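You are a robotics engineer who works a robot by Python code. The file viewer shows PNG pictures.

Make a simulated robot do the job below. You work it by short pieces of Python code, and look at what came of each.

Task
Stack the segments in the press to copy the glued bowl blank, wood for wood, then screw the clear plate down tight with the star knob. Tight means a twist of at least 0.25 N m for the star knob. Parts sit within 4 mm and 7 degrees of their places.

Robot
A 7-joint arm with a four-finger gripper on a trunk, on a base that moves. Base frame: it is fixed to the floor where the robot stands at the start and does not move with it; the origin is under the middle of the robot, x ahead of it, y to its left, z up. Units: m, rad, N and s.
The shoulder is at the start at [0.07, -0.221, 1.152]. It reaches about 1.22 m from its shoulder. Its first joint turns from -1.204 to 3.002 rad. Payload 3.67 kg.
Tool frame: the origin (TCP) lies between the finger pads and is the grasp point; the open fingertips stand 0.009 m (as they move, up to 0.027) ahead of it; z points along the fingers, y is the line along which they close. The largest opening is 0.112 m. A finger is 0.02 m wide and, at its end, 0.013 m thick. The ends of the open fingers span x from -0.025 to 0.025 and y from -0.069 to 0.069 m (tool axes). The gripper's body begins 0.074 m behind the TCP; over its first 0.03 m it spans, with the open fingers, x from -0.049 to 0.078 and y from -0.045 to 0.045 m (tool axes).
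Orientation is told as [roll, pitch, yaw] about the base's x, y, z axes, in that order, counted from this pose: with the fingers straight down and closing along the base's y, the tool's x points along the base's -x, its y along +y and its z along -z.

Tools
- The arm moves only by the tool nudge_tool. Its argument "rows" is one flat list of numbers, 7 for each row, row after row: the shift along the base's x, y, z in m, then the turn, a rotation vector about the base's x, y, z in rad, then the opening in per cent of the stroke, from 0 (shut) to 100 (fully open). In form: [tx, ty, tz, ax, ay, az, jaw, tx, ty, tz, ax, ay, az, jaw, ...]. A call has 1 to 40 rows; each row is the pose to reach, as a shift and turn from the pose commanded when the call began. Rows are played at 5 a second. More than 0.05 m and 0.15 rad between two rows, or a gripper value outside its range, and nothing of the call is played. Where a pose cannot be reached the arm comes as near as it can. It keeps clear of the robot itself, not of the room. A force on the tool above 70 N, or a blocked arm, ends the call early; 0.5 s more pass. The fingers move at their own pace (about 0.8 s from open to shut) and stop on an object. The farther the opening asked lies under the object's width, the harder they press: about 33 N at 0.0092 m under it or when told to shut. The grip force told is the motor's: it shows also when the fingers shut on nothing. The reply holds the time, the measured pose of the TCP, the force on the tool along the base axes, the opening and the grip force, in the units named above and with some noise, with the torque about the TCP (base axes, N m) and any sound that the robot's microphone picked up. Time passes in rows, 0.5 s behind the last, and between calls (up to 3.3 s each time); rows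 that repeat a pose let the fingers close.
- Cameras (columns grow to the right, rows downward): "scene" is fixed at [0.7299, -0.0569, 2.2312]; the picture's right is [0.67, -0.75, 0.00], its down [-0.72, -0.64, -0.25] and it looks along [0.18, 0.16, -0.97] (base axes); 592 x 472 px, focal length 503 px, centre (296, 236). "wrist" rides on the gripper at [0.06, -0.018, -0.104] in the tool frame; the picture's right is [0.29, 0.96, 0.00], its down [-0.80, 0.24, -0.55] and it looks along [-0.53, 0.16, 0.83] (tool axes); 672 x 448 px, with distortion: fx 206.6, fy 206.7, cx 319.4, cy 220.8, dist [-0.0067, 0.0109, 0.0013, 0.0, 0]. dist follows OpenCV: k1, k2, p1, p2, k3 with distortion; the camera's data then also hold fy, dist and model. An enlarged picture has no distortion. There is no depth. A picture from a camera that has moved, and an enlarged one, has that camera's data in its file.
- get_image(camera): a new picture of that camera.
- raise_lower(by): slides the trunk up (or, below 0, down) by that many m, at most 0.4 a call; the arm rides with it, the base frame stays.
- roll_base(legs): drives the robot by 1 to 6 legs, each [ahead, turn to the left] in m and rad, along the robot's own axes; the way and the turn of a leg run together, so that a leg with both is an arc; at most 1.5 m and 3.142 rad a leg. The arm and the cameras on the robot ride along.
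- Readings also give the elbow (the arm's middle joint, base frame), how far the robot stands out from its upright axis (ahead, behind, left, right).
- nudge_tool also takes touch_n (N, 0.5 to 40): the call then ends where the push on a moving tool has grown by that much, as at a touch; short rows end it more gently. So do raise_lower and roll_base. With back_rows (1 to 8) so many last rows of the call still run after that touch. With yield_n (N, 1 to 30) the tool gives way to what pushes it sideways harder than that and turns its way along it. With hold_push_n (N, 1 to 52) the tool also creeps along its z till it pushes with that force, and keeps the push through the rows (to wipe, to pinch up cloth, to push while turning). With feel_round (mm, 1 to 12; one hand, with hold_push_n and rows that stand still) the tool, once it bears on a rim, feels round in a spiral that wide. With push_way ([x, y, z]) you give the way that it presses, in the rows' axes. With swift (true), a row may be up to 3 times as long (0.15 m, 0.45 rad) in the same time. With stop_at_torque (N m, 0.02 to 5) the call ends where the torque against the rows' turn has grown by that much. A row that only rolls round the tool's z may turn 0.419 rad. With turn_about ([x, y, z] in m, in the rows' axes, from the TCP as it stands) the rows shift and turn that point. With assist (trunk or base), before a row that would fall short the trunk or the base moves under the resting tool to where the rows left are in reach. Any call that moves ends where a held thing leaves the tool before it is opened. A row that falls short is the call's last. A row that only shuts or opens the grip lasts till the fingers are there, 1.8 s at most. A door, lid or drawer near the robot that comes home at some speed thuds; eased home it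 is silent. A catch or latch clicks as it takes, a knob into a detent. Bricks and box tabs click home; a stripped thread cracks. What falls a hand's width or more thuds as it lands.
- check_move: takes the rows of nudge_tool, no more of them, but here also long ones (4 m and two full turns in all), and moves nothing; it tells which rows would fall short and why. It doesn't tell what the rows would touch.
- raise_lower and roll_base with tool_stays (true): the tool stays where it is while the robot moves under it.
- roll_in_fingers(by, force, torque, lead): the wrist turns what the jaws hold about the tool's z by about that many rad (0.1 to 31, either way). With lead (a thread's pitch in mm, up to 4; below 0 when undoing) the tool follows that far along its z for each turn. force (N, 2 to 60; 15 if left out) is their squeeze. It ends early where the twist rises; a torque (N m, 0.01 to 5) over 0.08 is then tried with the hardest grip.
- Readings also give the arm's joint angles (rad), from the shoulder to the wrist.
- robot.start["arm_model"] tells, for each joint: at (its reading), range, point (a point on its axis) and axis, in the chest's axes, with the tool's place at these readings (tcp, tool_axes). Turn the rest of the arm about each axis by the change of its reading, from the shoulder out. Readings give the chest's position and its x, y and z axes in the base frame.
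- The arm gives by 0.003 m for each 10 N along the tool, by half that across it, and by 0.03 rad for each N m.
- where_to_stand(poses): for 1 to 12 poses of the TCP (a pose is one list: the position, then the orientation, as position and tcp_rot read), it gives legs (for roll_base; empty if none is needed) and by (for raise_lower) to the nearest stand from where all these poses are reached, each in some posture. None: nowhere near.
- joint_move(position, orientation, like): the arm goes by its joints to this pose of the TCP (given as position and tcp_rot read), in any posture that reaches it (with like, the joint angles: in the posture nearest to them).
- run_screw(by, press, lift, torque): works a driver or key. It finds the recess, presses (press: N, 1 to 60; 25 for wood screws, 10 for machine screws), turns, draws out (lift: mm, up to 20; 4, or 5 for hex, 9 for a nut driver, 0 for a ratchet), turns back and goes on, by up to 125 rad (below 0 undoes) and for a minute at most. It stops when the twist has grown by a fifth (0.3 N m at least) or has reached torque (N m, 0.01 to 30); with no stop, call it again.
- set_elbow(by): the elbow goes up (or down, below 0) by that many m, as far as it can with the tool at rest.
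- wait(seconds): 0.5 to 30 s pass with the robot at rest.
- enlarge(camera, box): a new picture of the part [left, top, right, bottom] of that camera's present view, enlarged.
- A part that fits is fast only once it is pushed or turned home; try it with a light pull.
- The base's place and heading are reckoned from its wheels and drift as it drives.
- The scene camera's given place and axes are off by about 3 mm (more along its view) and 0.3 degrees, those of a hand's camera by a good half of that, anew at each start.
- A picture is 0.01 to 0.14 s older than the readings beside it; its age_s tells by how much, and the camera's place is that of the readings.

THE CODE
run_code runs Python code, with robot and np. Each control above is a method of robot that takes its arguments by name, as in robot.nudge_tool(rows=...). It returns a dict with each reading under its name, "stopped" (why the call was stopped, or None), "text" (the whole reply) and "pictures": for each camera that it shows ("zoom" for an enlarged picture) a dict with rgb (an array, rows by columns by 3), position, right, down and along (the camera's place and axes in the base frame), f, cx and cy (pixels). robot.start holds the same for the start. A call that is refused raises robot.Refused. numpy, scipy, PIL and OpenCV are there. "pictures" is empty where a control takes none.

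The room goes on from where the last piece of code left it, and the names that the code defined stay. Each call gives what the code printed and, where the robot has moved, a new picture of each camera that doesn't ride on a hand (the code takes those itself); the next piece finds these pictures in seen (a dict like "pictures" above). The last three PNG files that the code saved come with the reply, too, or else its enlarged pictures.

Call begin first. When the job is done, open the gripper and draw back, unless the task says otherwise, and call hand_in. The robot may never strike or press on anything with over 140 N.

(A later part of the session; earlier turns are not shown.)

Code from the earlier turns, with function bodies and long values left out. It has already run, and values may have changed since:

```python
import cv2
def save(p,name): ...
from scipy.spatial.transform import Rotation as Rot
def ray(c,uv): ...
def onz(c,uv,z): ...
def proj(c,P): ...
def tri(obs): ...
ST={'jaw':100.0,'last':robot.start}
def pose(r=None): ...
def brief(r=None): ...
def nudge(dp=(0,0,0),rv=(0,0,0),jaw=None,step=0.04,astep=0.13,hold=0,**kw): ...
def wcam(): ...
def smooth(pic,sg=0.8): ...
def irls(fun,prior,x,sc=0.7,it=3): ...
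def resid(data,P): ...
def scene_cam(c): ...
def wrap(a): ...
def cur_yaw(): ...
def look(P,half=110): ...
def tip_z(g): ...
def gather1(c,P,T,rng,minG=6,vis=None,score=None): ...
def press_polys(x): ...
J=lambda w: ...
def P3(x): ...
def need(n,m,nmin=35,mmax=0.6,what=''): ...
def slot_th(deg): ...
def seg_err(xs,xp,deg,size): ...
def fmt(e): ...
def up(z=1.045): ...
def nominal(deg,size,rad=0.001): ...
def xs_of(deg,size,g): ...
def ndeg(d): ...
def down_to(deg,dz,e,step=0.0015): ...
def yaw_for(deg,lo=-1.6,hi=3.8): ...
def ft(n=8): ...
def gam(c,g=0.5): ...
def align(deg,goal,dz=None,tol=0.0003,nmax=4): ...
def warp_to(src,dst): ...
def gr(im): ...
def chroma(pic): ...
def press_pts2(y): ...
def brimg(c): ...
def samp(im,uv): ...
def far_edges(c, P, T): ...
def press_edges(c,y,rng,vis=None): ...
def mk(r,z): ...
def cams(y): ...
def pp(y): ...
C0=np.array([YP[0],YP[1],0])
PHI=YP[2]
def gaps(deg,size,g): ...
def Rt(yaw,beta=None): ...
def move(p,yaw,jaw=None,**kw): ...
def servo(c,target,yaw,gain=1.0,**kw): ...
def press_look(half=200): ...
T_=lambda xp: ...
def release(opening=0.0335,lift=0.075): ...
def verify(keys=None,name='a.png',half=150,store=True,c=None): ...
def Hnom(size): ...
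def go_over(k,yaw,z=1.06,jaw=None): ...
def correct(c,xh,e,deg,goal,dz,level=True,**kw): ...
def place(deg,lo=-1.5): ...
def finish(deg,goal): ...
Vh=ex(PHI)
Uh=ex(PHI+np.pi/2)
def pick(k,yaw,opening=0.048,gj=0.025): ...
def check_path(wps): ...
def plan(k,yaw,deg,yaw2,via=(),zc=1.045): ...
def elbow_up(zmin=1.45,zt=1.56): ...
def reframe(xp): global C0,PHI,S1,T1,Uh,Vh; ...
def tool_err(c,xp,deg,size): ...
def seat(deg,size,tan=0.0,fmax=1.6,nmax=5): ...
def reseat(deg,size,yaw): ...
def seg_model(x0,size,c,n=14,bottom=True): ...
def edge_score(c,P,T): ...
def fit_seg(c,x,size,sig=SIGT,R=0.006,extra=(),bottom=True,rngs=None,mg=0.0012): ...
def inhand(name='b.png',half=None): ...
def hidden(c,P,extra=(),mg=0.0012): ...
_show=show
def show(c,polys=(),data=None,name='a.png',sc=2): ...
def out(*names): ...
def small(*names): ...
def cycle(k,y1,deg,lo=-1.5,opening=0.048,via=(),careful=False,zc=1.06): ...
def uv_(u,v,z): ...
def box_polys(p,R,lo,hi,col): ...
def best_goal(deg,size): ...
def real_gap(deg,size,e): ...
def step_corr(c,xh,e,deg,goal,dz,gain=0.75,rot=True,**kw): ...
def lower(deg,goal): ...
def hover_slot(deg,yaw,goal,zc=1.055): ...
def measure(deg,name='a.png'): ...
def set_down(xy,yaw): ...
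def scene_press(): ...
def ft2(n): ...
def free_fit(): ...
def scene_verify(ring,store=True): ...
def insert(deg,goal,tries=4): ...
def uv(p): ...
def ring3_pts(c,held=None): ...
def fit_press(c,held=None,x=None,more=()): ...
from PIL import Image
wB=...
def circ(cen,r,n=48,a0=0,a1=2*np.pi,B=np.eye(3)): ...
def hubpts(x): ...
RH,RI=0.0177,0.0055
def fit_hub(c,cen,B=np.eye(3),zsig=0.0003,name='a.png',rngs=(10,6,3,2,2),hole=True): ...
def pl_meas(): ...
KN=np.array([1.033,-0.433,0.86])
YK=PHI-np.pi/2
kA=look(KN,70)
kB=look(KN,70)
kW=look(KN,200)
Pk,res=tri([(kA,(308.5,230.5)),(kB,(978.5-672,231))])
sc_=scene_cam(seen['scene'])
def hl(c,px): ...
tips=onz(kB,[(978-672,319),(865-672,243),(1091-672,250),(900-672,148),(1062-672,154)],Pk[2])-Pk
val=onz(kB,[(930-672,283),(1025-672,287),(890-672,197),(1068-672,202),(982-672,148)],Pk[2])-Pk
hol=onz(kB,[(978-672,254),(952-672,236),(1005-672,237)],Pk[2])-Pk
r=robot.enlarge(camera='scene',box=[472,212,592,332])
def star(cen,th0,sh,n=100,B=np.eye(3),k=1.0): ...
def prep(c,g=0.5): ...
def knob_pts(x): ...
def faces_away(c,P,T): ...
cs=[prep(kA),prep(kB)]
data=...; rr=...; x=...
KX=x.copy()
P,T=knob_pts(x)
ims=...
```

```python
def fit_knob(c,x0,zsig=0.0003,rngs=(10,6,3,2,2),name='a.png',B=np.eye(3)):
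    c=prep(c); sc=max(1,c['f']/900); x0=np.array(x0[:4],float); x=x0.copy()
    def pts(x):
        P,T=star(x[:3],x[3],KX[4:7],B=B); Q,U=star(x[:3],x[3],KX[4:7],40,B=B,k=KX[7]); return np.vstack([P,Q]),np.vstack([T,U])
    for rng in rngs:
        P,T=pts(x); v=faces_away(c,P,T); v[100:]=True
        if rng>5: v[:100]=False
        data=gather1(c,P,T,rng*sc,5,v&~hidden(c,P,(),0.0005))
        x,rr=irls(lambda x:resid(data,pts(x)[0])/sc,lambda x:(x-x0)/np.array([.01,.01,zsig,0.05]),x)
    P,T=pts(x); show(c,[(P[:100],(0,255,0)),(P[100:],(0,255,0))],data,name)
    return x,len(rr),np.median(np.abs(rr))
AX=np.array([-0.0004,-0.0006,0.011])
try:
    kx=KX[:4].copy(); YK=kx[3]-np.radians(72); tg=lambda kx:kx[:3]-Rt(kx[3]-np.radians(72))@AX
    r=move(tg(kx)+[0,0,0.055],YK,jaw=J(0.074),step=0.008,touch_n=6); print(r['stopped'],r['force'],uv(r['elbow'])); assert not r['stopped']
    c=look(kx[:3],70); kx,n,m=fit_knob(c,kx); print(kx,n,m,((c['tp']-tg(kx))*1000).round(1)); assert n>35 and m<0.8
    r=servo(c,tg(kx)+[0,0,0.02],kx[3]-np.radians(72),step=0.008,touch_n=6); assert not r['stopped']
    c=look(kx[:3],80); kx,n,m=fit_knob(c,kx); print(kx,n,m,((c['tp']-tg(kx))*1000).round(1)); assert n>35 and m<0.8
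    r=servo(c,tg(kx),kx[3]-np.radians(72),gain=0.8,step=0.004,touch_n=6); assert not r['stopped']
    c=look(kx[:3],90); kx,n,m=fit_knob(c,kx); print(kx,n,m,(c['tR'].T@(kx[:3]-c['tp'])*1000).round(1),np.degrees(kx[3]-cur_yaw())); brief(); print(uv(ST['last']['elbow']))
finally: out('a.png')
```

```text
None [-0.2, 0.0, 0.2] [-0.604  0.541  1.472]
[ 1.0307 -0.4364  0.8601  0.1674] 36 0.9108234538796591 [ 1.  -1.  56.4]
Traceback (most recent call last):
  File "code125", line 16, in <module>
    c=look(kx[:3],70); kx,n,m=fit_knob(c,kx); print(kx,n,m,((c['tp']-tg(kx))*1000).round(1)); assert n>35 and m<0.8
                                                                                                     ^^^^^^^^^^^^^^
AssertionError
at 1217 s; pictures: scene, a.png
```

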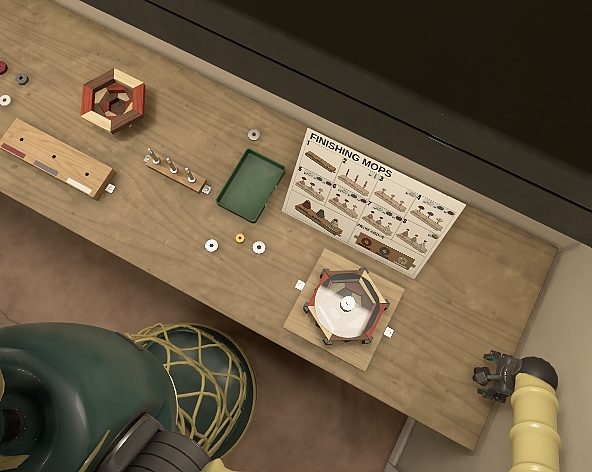

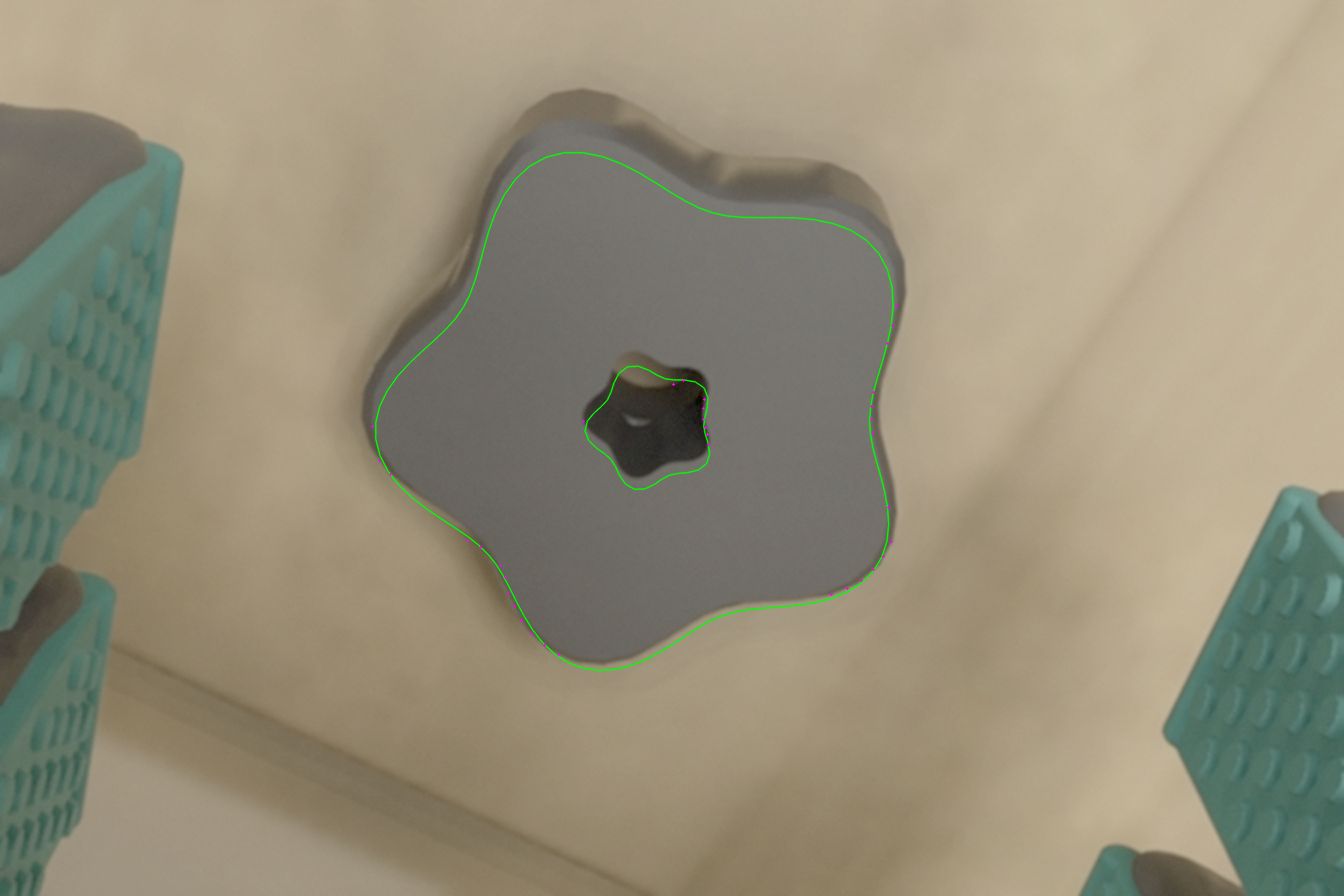

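```python
def knob_init(c,x0,R=0.003,B=np.eye(3)):
    c=prep(c); g=c['sm'].mean(2) if c['sm'].ndim==3 else c['sm']; g=g.astype(np.float32); best=None
    def samp(P):
        u=proj(c,P).astype(np.float32); return cv2.remap(g,u[:,:1],u[:,1:],cv2.INTER_LINEAR,borderMode=cv2.BORDER_REPLICATE)[:,0]
    Pi=star(x0[:3],x0[3],KX[4:7],40,B=B,k=KX[7]*0.88)[0]; Po=star(x0[:3],x0[3],KX[4:7],40,B=B,k=KX[7]*1.12)[0]
    for dx in np.arange(-R,R+1e-9,0.0003):
        for dy in np.arange(-R,R+1e-9,0.0003):
            d=np.array([dx,dy,0]); s=np.clip(np.abs(samp(Po+d)-samp(Pi+d)),0,30).mean()
            if best is None or s>best[0]: best=(s,d)
    x=np.array(x0[:4],float); x[:3]+=best[1]; return x
def see_knob(kx,half=80,R=0.003):
    c=look(kx[:3],half); kx,n,m=fit_knob(c,knob_init(c,kx,R),rngs=(3,2,2)); print(kx,n,round(m,2),'in tool',(c['tR'].T@(kx[:3]-c['tp'])*1000).round(1),np.degrees(wrap(5*(kx[3]-cur_yaw()))/5).round(1)); need(n,m,30,0.8,'knob'); return c,kx
try:
    c,kx=see_knob(KX[:4].copy(),70)
    r=servo(c,tg(kx)+[0,0,0.02],kx[3]-np.radians(72),step=0.008,touch_n=6); assert not r['stopped']
    c,kx=see_knob(kx)
    r=servo(c,tg(kx),kx[3]-np.radians(72),gain=0.8,step=0.004,touch_n=6); assert not r['stopped']
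    c,kx=see_knob(kx,90); brief(); print(uv(ST['last']['elbow']))
finally: out('a.png')
```

```text
[ 1.0298 -0.4356  0.8604  0.1503] 82 0.39 in tool [ 1.9 -1.  67.1] 0.2
[ 1.0303 -0.4347  0.861   0.1448] 83 0.28 in tool [ 0.  -0.8 29.2] -0.6
[ 1.0294 -0.4361  0.8612  0.1461] 84 0.16 in tool [-0.8 -0.1 10.4] 0.0
t 1221.5 p [1.0284, -0.4348, 0.8707] rot [0.001, 0.0, -1.111] F [0.4, -0.8, -0.7] T [0.02, -0.02, -0.04] w 0.0738 g 0.1 q [2.24, 1.16, 0.06, 1.56, -1.18, -0.73, 1.28] stop None
[-0.606  0.566  1.443]
at 1222 s; pictures: scene, a.png
```

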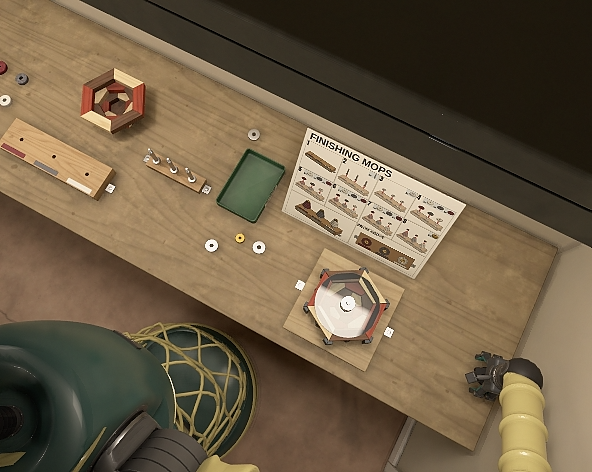

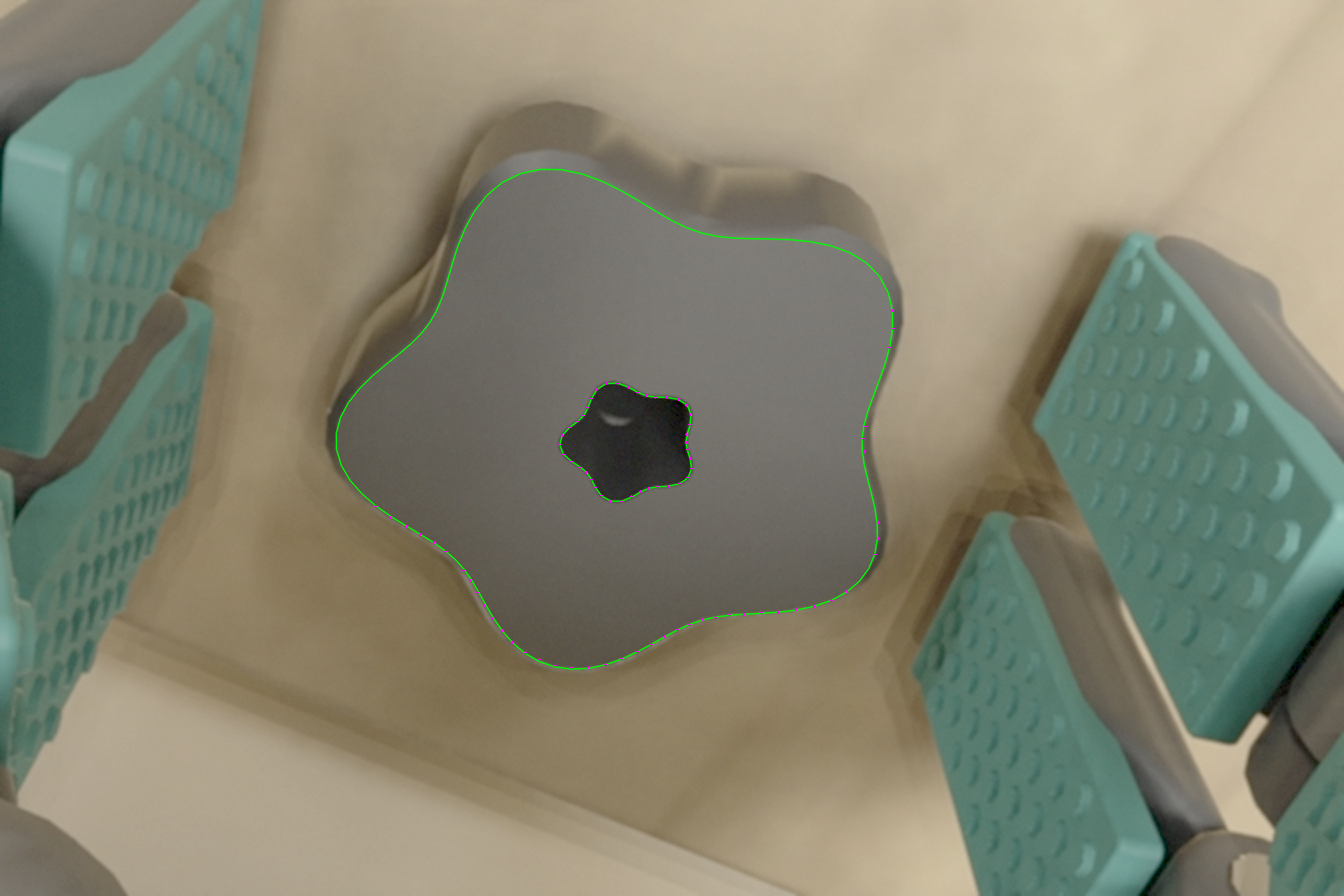

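```python
def see_knob(kx,half=80,R=0.003,z=None):
    kx=np.array(kx[:4],float)
    if z is not None: kx[2]=z
    c=look(kx[:3],half); kx,n,m=fit_knob(c,knob_init(c,kx,R),rngs=(3,2,2),zsig=0.00002); print(kx,n,round(m,2),'in tool',(c['tR'].T@(kx[:3]-c['tp'])*1000).round(1),np.degrees(wrap(5*(kx[3]-cur_yaw()))/5).round(1)); need(n,m,30,0.9,'knob'); return c,kx
try:
    c,kx=see_knob(kx,90,z=0.8602)
    for i in range(3):
        d=tg(kx)-c['tp']
        if np.linalg.norm(d[:2])<0.0005: break
        nudge(np.r_[d[:2]*0.7,0],hold=2); c,kx=see_knob(kx,90,z=0.8602)
    r=nudge(jaw=J(0.056),hold=2); r=nudge(jaw=J(0.049),hold=2); brief(); c,kx=see_knob(kx,90,z=0.8602)
    r=nudge(jaw=J(0.043),hold=3); brief(); c,kx=see_knob(kx,90,z=0.8602)
    HK=c['tR'].T@(kx[:3]-c['tp'])
finally: out('a.png')
```

```text
[ 1.0299 -0.4366  0.8602  0.1427] 90 0.46 in tool [-1.4  0.1 11.4] -0.2
[ 1.03   -0.4361  0.8602  0.1419] 88 0.6 in tool [-0.4  0.  12.5] -0.2
[ 1.0301 -0.4367  0.8602  0.1446] 86 0.25 in tool [ 0.3 -1.1 12.1] -0.1
[ 1.0312 -0.436   0.8602  0.1413] 88 0.41 in tool [-1.2 -0.7 12.5] -0.3
t 1226.3 p [1.032, -0.4333, 0.8719] rot [-0.007, -0.001, -1.111] F [0.0, 0.1, -0.3] T [-0.02, -0.03, 0.01] w 0.0494 g 0.1 q [2.24, 1.15, 0.06, 1.56, -1.17, -0.74, 1.28] stop None
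[ 1.0312 -0.4355  0.8602  0.142 ] 90 0.41 in tool [-1.  -1.5 12.1] -0.2
t 1227.5 p [1.0315, -0.4334, 0.8719] rot [-0.004, -0.008, -1.113] F [0.1, 0.4, -0.1] T [0.01, -0.01, 0.03] w 0.0434 g 0.1 q [2.24, 1.15, 0.05, 1.56, -1.18, -0.73, 1.29] stop None
[ 1.0319 -0.4349  0.8602  0.1331] 84 0.31 in tool [-1.   0.2 11.7] -0.6
at 1228 s; pictures: scene, a.png
```

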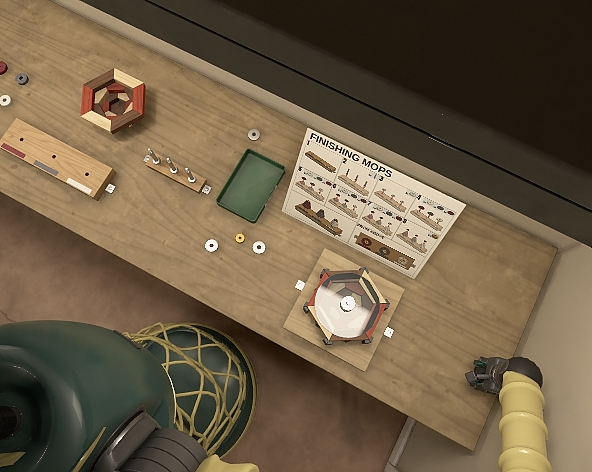

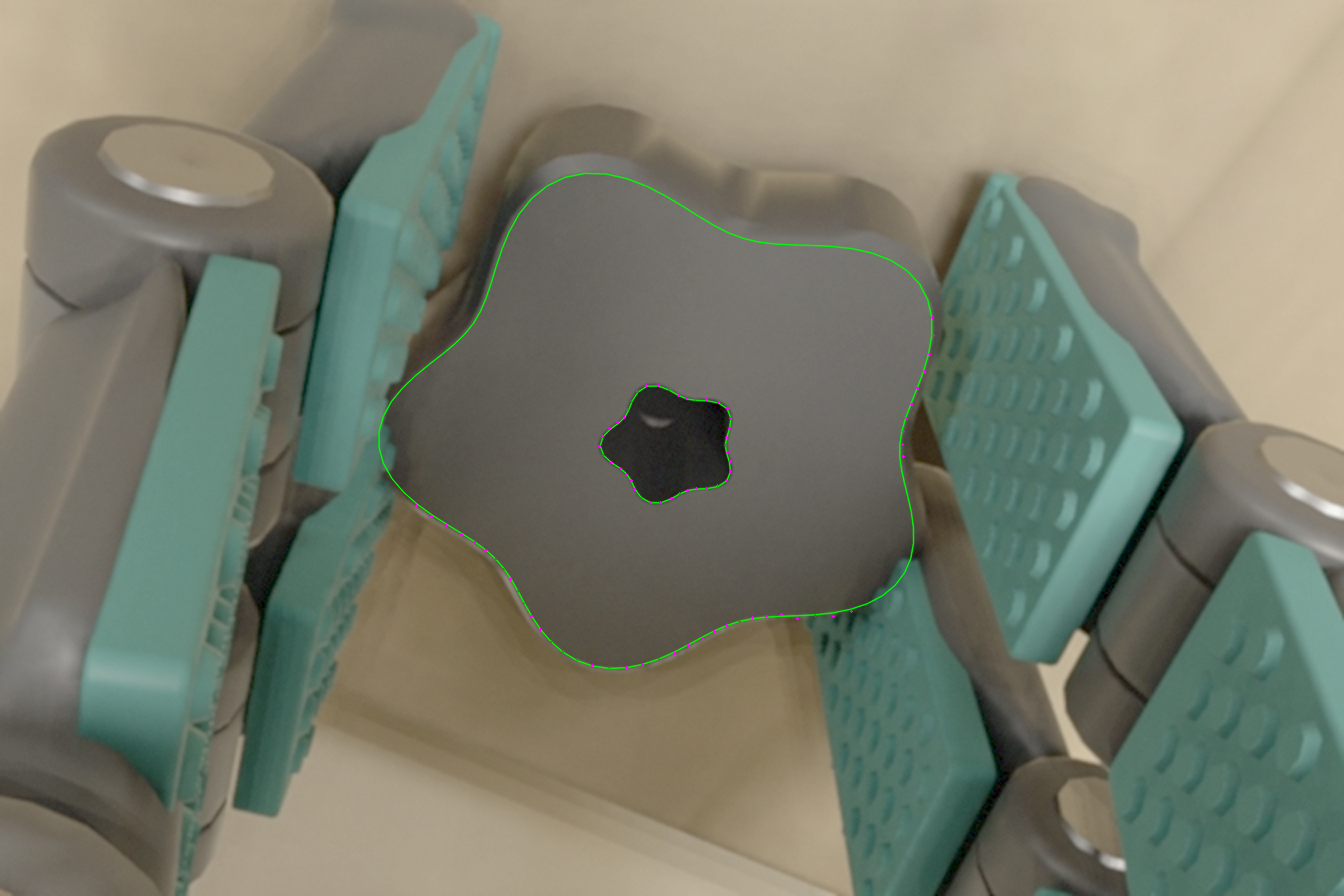

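```python
try:
    for w in(0.040,0.037,0.034):
        r=nudge(jaw=J(w),hold=3); brief()
        if r['grip_force']>14: break
    c,kx=see_knob(kx,90,z=0.8602)
    HK=c['tR'].T@(kx[:3]-c['tp'])
finally: out('a.png')
```

```text
t 1228.5 p [1.0304, -0.4352, 0.8723] rot [-0.004, -0.008, -1.113] F [0.1, -0.5, -0.4] T [0.01, -0.02, -0.04] w 0.0427 g 6.1 q [2.24, 1.15, 0.05, 1.56, -1.18, -0.73, 1.29] stop None
t 1229.7 p [1.0303, -0.4354, 0.8726] rot [-0.003, -0.006, -1.112] F [0.8, -0.1, 0.9] T [-0.01, 0.03, 0.06] w 0.0427 g 17.4 q [2.25, 1.15, 0.05, 1.56, -1.18, -0.73, 1.29] stop None
[ 1.0319 -0.4364  0.8602  0.1414] 76 0.62 in tool [-1.5  0.3 12.6] -0.2
at 1230 s; pictures: scene, a.png
```

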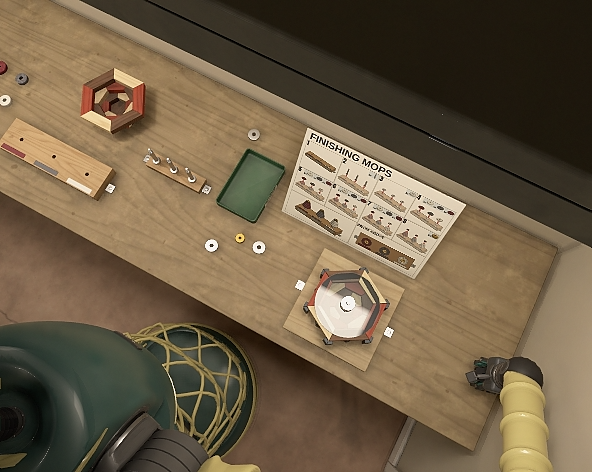

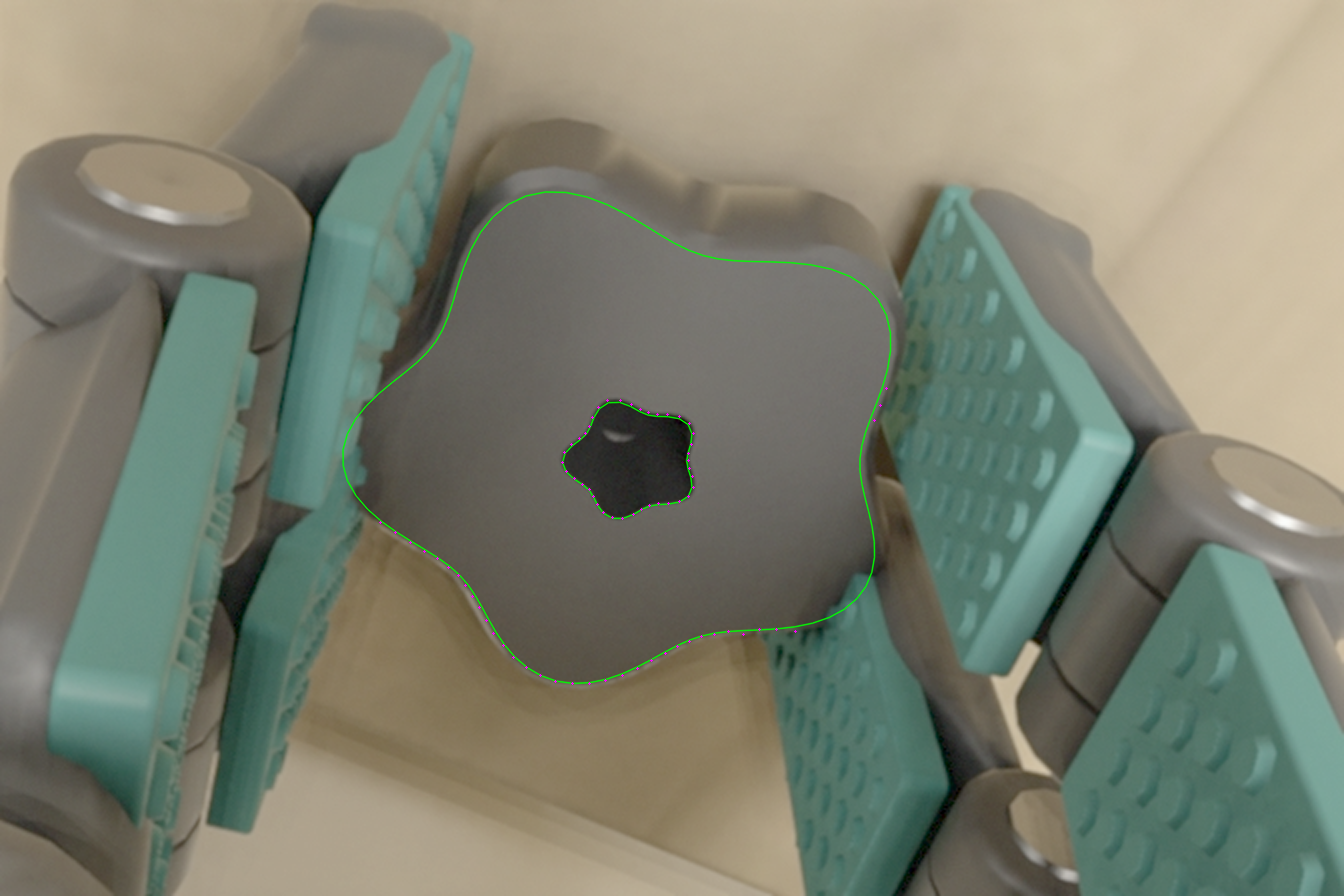

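```python
def knob_inhand(H,th,zsig=0.00002,name='b.png'):
    p,R=pose(); c=look(p+R@H,90); x0=np.r_[c['tp']+c['tR']@H,cur_yaw()+th]
    kx,n,m=fit_knob(c,knob_init(c,x0,0.0015),rngs=(3,2,2),zsig=zsig,name=name); H=c['tR'].T@(kx[:3]-c['tp']); th=wrap(5*(kx[3]-cur_yaw()))/5
    print('knob in tool',(H*1000).round(1),np.degrees(th).round(1),n,round(m,2)); return H,th
try:
    nudge([0,0,0.008],step=0.002,hold=0); r=nudge(Uh*0.02+[0,0,0.03],step=0.01,hold=3); brief()
    HK,thk=knob_inhand(HK,0.0); print(knob_inhand(HK,thk,0.002))
    move(uv_(-0.58,0.89,1.06),cur_yaw(),step=0.03)
    YT=2.0
    move(uv_(-0.40,0.885,1.06),0.3,step=0.03)
    t=C0-Rt(YT)@HK; move([t[0],t[1],1.06],YT,step=0.03); brief(); print(uv(ST['last']['elbow']),ST['last']["joints allow a turn about the tool's z of"])
    HK,thk=knob_inhand(HK,thk)
finally: small('b.png')
```

```text
t 1233.2 p [1.0261, -0.4165, 0.908] rot [-0.003, -0.006, -1.112] F [0.5, 0.6, -0.7] T [0.0, -0.01, -0.01] w 0.0427 g 18.1 q [2.36, 1.15, -0.0, 1.62, -1.2, -0.77, 1.33] stop None
knob in tool [-1.5  0.3 12.6] -0.0 73 0.61
knob in tool [-0.3  0.  10.7] -0.5 83 0.19
(array([-0.0003,  0.    ,  0.0107]), np.float64(-0.008042458291155973))
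t 1243.0 p [0.9214, -0.0501, 1.0592] rot [-0.005, -0.001, 1.996] F [0.9, -0.3, -0.8] T [-0.01, 0.01, 0.02] w 0.0427 g 16.9 q [2.46, 0.94, 0.32, 2.28, -1.47, -0.93, -0.86] stop None
[-0.549  0.608  1.566] [6.109, -2.094]
knob in tool [-1.5  0.3 12.6] 0.2 68 0.39
at 1243 s; pictures: scene, m.png
```

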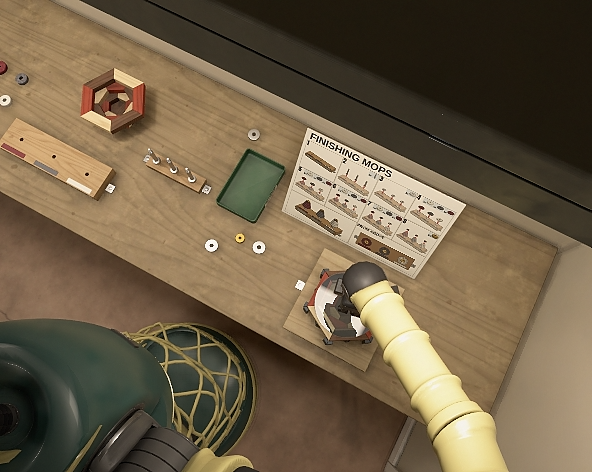

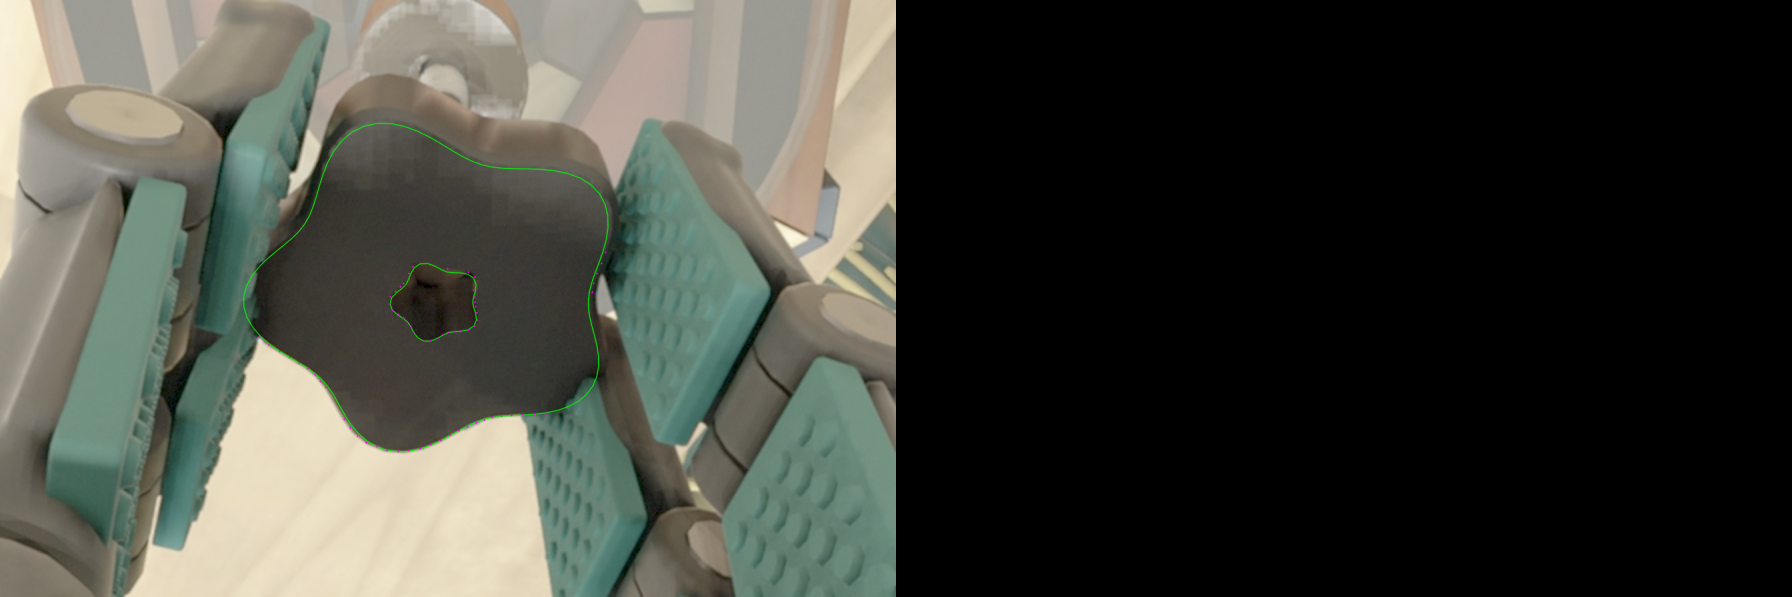

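```python
KB=np.array([-0.0006,0.0,0.0328]); ZR=0.972
def kn_meas():
    p,R=pose(); c=look(C0+[0,0,0.92]+R@[0.03,0,0],220); xp,n,m,data=fit_press(c)
    b=c['tp']+c['tR']@KB; rod=C0+[xp[0],xp[1],ZR+xp[3]]; e=b-rod
    show(gam(c,0.7),press_polys(xp)[12:]+[(circ(rod-[0,0,0.014],RH)[0],(0,255,0)),(circ(rod,0.005)[0],(255,0,0))],data,'a.png')
    need(n,m,50,0.6,'press'); print('  e',(e*1000).round(1),n,end=''); return c,e
try:
    YT=3.55; t=C0-Rt(YT)@KB; move([t[0],t[1],1.06],YT,astep=0.14); brief(); print(uv(ST['last']['elbow']))
    r=move([t[0],t[1],1.025],YT,step=0.012,touch_n=5); c,e=kn_meas(); print(r['stopped'])
    r=nudge(np.r_[-e[:2]*0.8,0.009-e[2]],Rot.from_matrix(Rt(YT)@c['tR'].T).as_rotvec(),step=0.004,hold=3,touch_n=4); c,e=kn_meas(); print(r.get('mean force'))
    while e[2]>0.0038:
        r=nudge(np.r_[-e[:2]*0.7,max(-0.0025,0.003-e[2])],hold=2); c,e=kn_meas(); print(r.get('mean force'))
    brief()
finally: out('a.png')
```

```text
t 1245.8 p [0.9238, -0.0511, 1.0601] rot [0.001, 0.006, -2.735] F [1.0, 0.0, 0.5] T [0.02, -0.03, -0.03] w 0.0427 g 17.0 q [2.43, 1.0, 0.38, 2.27, -1.49, -0.99, -2.41] stop None
[-0.562  0.6    1.54 ]
  e [ 0.6  0.2 20.5] 113None
  e [ 0.6 -0.4  8.8] 117[-0.12, -0.24, -0.37]
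  e [ 0.3 -0.2  6.2] 117[0.54, 0.21, -0.04]
  e [-0.2 -0.1  3.7] 119[-0.18, 0.07, -0.46]
t 1250.6 p [0.9217, -0.0495, 1.009] rot [0.001, -0.001, -2.738] F [-0.1, -0.2, -0.7] T [0.02, -0.02, -0.01] w 0.0427 g 17.1 q [2.31, 0.96, 0.38, 2.25, -1.58, -0.91, -2.35] stop None
at 1251 s; pictures: scene, a.png
```

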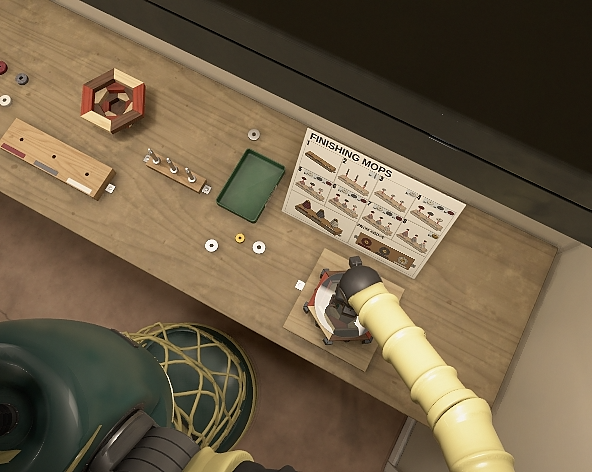

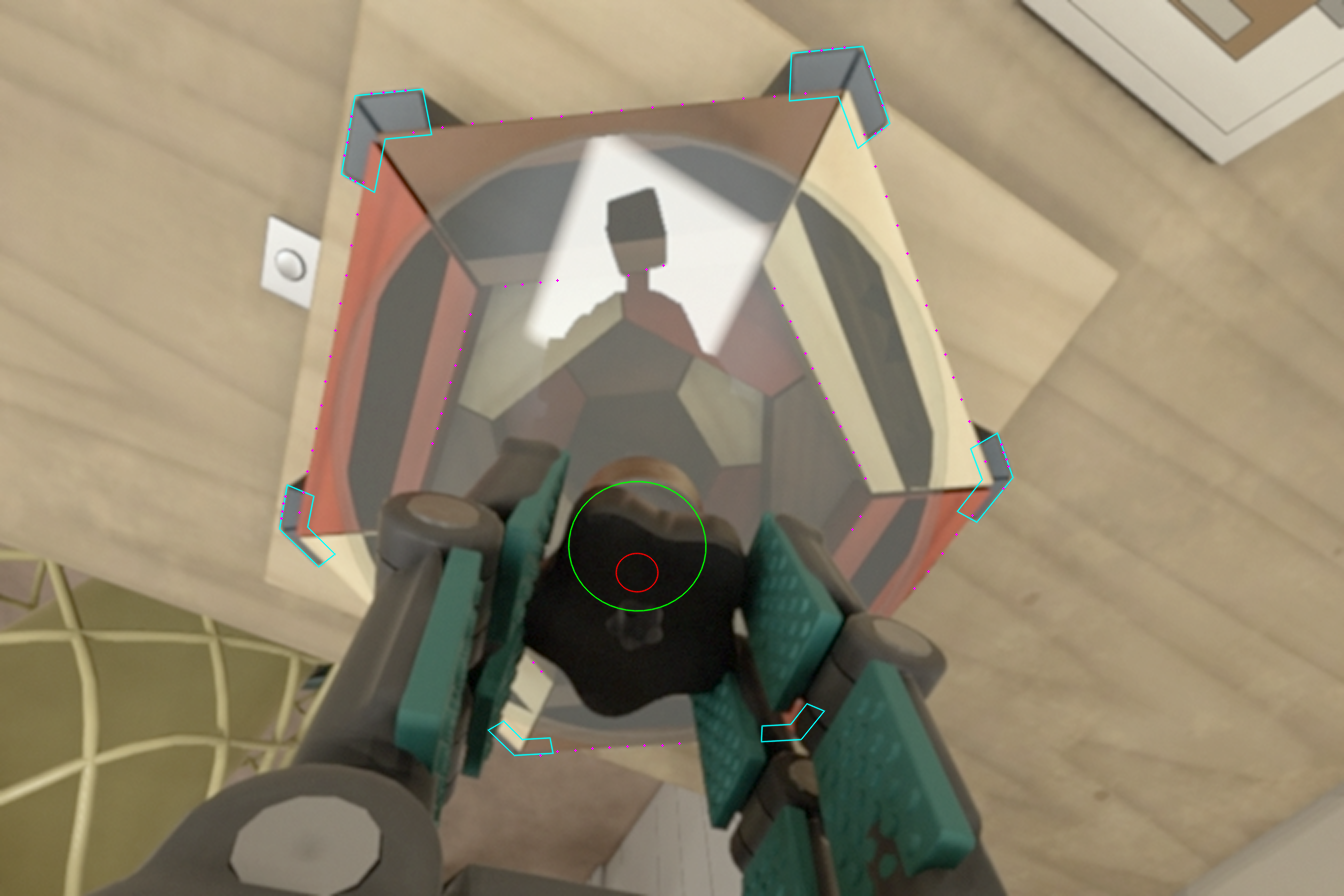

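```python
try:
    for i in range(12):
        r=nudge(np.r_[-e[:2]*0.4,-0.0014],step=0.0007,hold=2,touch_n=3); c,e=kn_meas(); print(r['stopped'] and 'touch',r.get('mean force'),r['force'])
        if r['stopped'] or r['mean force'][2]>1.2: break
    print(r['text'])
finally: small('a.png')
```

```text
e [0.2 0.4 2.1] 115None [-0.1, -0.04, -0.34] [-0.4, 0.1, -0.6]
  e [-0.2  0.4  1.6] 117None [0.51, 0.14, -0.68] [-0.4, 0.0, 0.1]
  e [-1.1  0.1  1.2] 117touch None [-0.8, -0.4, -0.2]
t: 1254.4
position: [0.9202, -0.0488, 1.0055]
tcp_rot: [0.001, -0.001, -2.738]
force: [-0.8, -0.4, -0.2]
ft_torque: [0.0, 0.03, 0.01]
gripper_width: 0.0427
grip_force: 17.5
joint angles: [2.313, 0.965, 0.377, 2.257, -1.578, -0.911, -2.349]
elbow: [0.7467, -0.3853, 1.5232]
joints allow a turn about the tool's z of: [5.236, -0.524]
trunk travel left (down, up): [-0.789, 0.051]
robot x, y, heading: [0.3408, 0.2024, 0.153]
stands out: [0.62, 0.28, 0.3, 0.74]
chest position: [0.337, 0.1995, 1.3402]
chest axes: [[0.9888, 0.149, -0.0001], [-0.149, 0.9888, 0.0005], [0.0002, -0.0005, 1.0]]
stopped in row 4: the force on the tool changed by as much as was asked; the commanded pose now lies on the row's line, as far along as the tool got
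at 1254 s; pictures: scene, m.png
```

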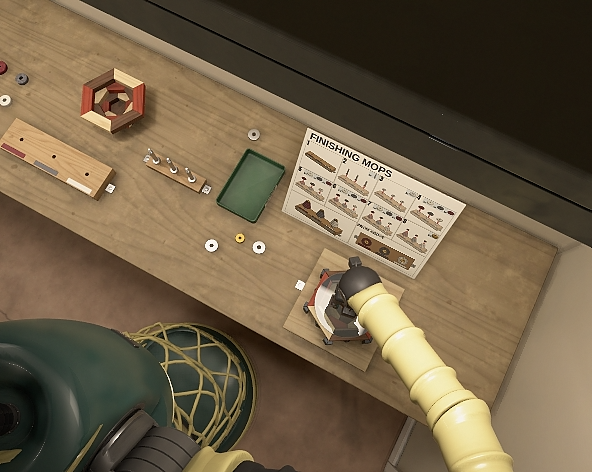

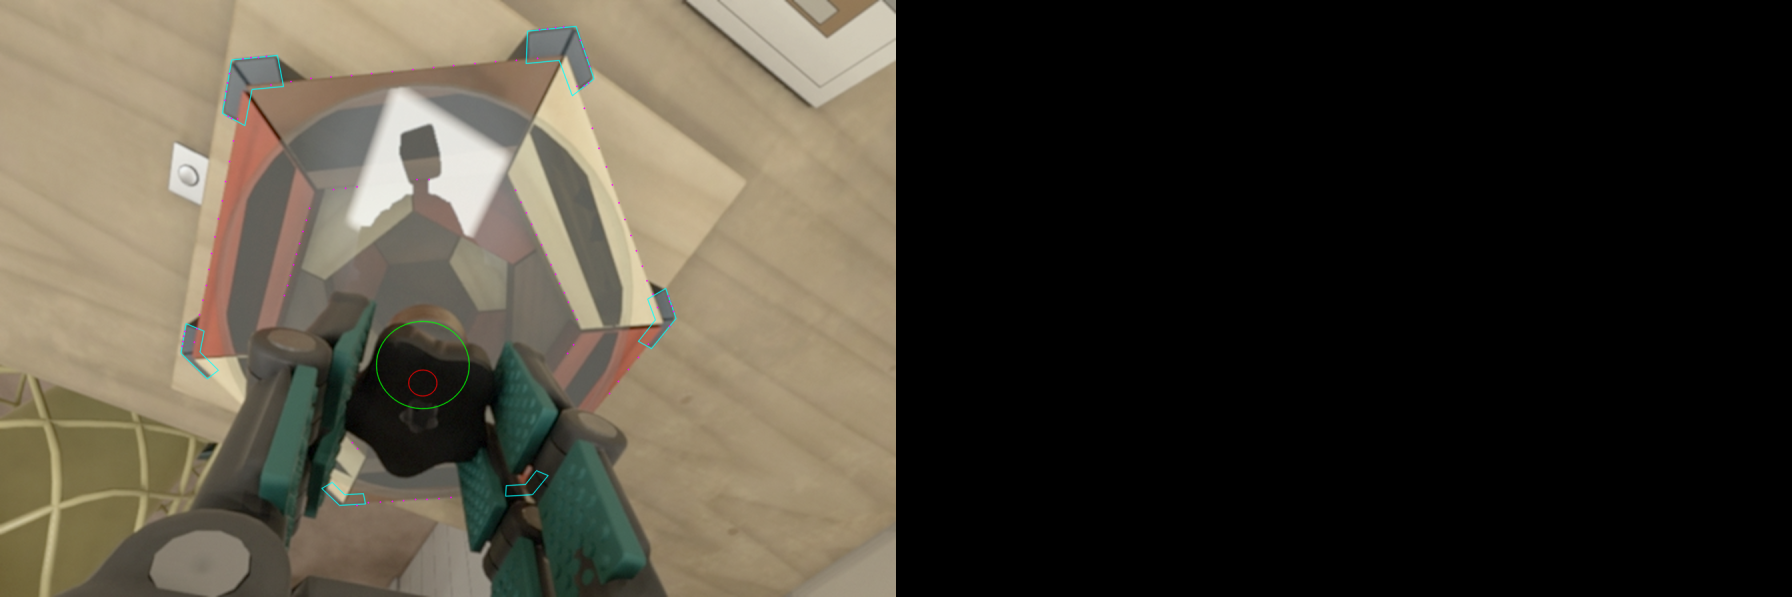

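```python
try:
    r=nudge(np.r_[-e[:2]*0.7,0.0008],hold=3); c,e=kn_meas(); print(r.get('mean force'))
    for i in range(3):
        if np.linalg.norm(e[:2])<0.00035: break
        r=nudge(np.r_[-e[:2]*0.5,0.0],hold=3); c,e=kn_meas(); print(r.get('mean force'))
    for i in range(12):
        r=nudge(np.r_[-e[:2]*0.3,-0.0008],hold=3); c,e=kn_meas(); print(r.get('mean force'),r['ft_torque'],r['position'])
        if r['mean force'][2]>2.5: break
finally: small('a.png')
```

```text
e [0.8 0.1 1.4] 117[-0.32, 0.02, -0.4]
  e [0.7 0.1 1.3] 117[-0.06, -0.11, -0.46]
  e [-0.3 -0.5  1.9] 118[0.09, 0.32, -0.44]
  e [-0.1  0.3  1.3] 118[-0.18, -0.08, -0.39]
  e [-0.2  0.   1. ] 117[0.09, -0.19, 0.36] [0.0, 0.03, -0.01] [0.9218, -0.0485, 1.0061]
  e [-0.5 -0.2  0.7] 119[0.21, -0.8, 0.86] [-0.04, 0.0, 0.0] [0.9207, -0.0485, 1.0056]
  e [-0.6 -0.2  0.5] 117[-0.78, -2.9, 3.93] [-0.11, 0.02, 0.01] [0.9207, -0.0484, 1.0054]
at 1261 s; pictures: scene, m.png
```

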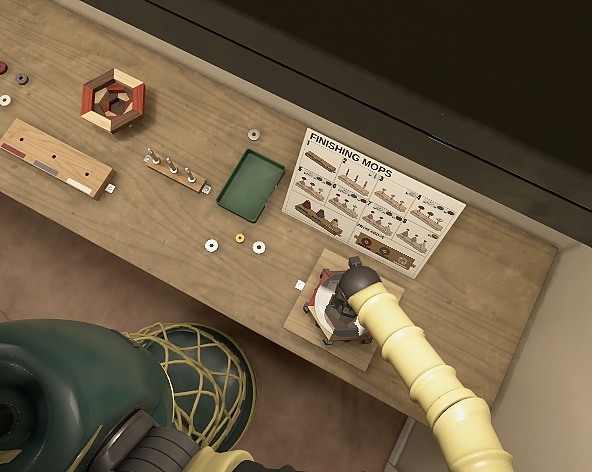

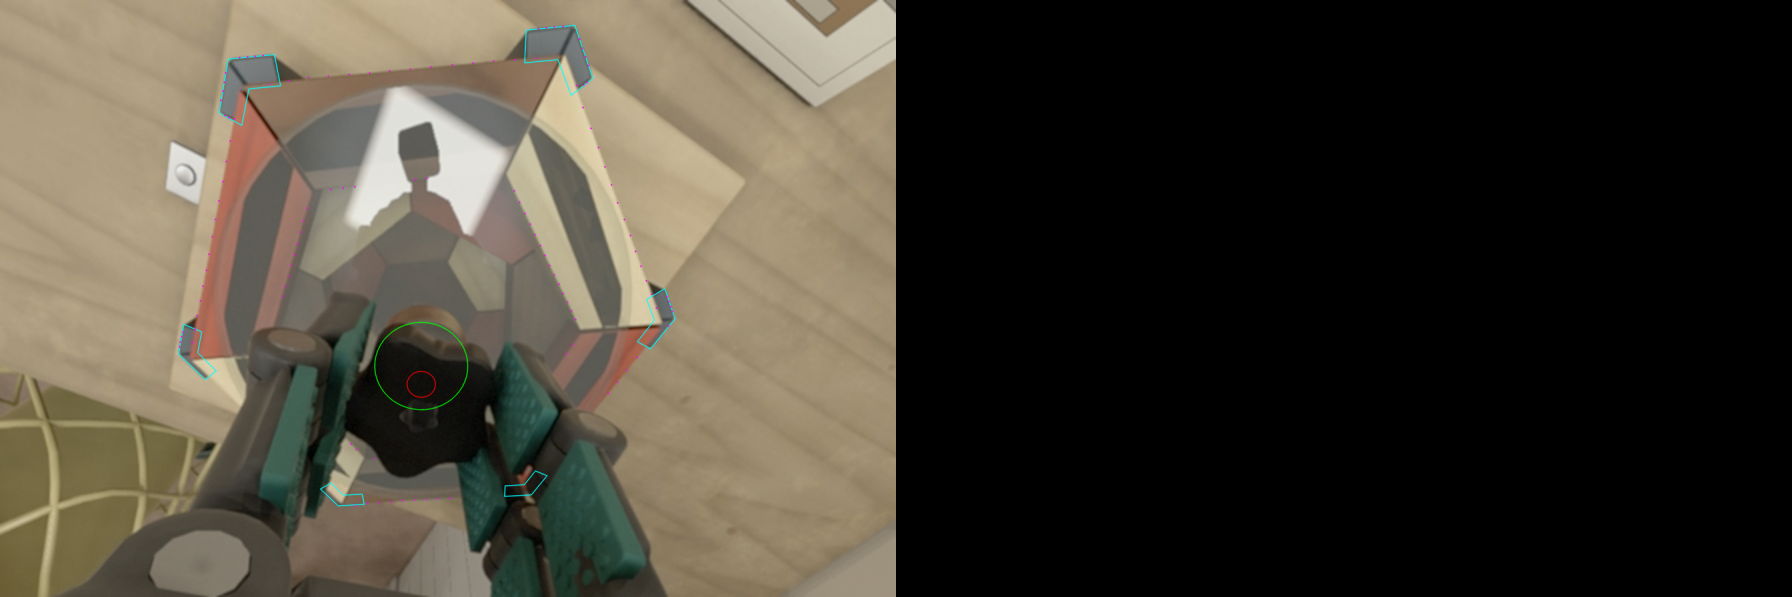

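```python
try:
    r=nudge(jaw=J(0.033),hold=3); print(r['grip_force'],r['gripper_width'],r['mean force'])
    F=np.array(r['mean force'])
    for i in range(8):
        r=nudge(np.r_[F[:2]*0.00012,np.clip((F[2]-4)*0.00022,-0.0008,0.0008)],hold=4); F=np.array(r['mean force']); c,e=kn_meas(); print(F,r['position'])
    print(knob_inhand(HK,thk))
finally: small('a.png','b.png')
```

```text
31.9 0.0427 [-1.98, -2.25, 1.17]
  e [-0.4 -0.5 -1. ] 118[-2.4  -1.65 -0.12] [0.9211, -0.0501, 1.0045]
  e [-0.8 -0.3 -2.5] 117[-0.1  -0.47 -0.42] [0.9199, -0.0486, 1.0026]
  e [-0.8 -0.3 -2.5] 118[-0.07 -0.5  -0.3 ] [0.9199, -0.0486, 1.0026]
  e [-0.4 -0.8 -4.1] 120[-0.22  0.06 -0.44] [0.9222, -0.0492, 1.0014]
  e [-0.9 -0.6 -4.5] 119[ 0.01 -0.13 -0.71] [0.9218, -0.049, 1.0009]
  e [-1.  -0.4 -5.5] 120[-0.02 -1.16 -0.32] [0.9215, -0.0486, 1.0005]
  e [-0.7 -0.9 -6.1] 124[ 0.04 -0.14 -0.54] [0.9218, -0.0491, 1.0]
  e [-1.  -0.9 -7.2] 122[-2.08 -1.86 -1.51] [0.92, -0.0503, 0.9982]
knob in tool [-1.6  0.3 12.6] -0.7 67 0.54
(array([-0.0016,  0.0003,  0.0126]), np.float64(-0.011574941778780268))
at 1271 s; pictures: scene, m.png
```

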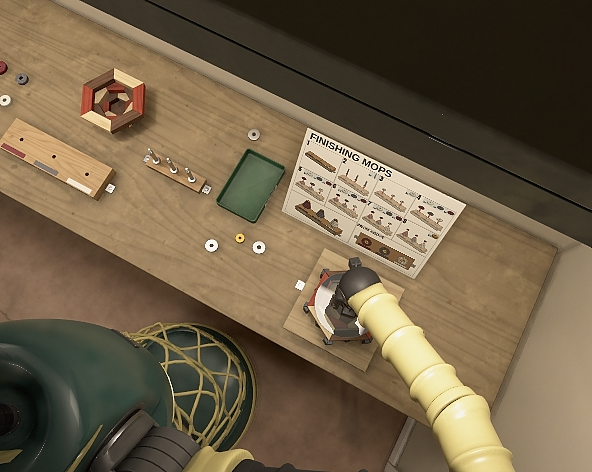

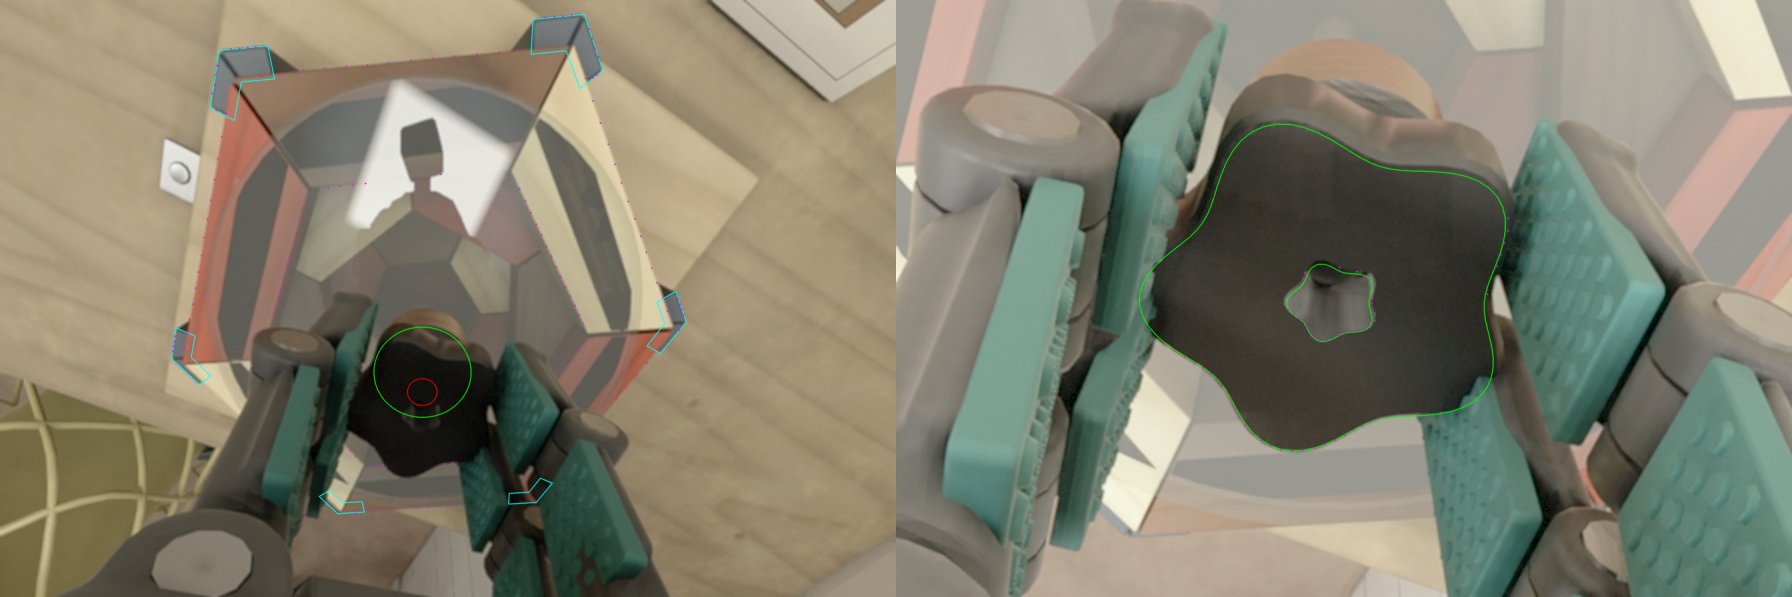

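```python
try:
    for i in range(8):
        r=nudge(np.r_[F[:2]*0.00012,np.clip((F[2]-4)*0.00022,-0.0008,0.0008)],hold=4); F=np.array(r['mean force']); c,e=kn_meas(); print(F,r['position'],r['ft_torque'])
        if F[2]>3 and np.linalg.norm(F[:2])<1.2: break
    print(r['text'])
finally: small('a.png')
```

```text
e [-1.  -0.9 -7.2] 122[ 1.01 -1.53  1.25] [0.92, -0.0503, 0.9982] [0.02, 0.05, -0.04]
  e [-1.  -0.9 -7.2] 121[0.15 0.6  3.79] [0.92, -0.0503, 0.9982] [0.0, 0.03, -0.03]
t: 1272.7
position: [0.92, -0.0503, 0.9982]
tcp_rot: [0.004, -0.006, -2.736]
force: [0.7, -0.1, 4.0]
mean force: [0.15, 0.6, 3.79]
ft_torque: [0.0, 0.03, -0.03]
gripper_width: 0.0427
grip_force: 31.7
joint angles: [2.299, 0.956, 0.372, 2.25, -1.587, -0.897, -2.344]
elbow: [0.7535, -0.3849, 1.5238]
joints allow a turn about the tool's z of: [5.236, -0.524]
trunk travel left (down, up): [-0.789, 0.051]
robot x, y, heading: [0.3408, 0.2024, 0.153]
stands out: [0.62, 0.28, 0.3, 0.738]
chest position: [0.3368, 0.1996, 1.3402]
chest axes: [[0.9888, 0.1489, 0.0], [-0.1489, 0.9888, 0.0004], [0.0001, -0.0004, 1.0]]
at 1273 s; pictures: scene, m.png
```

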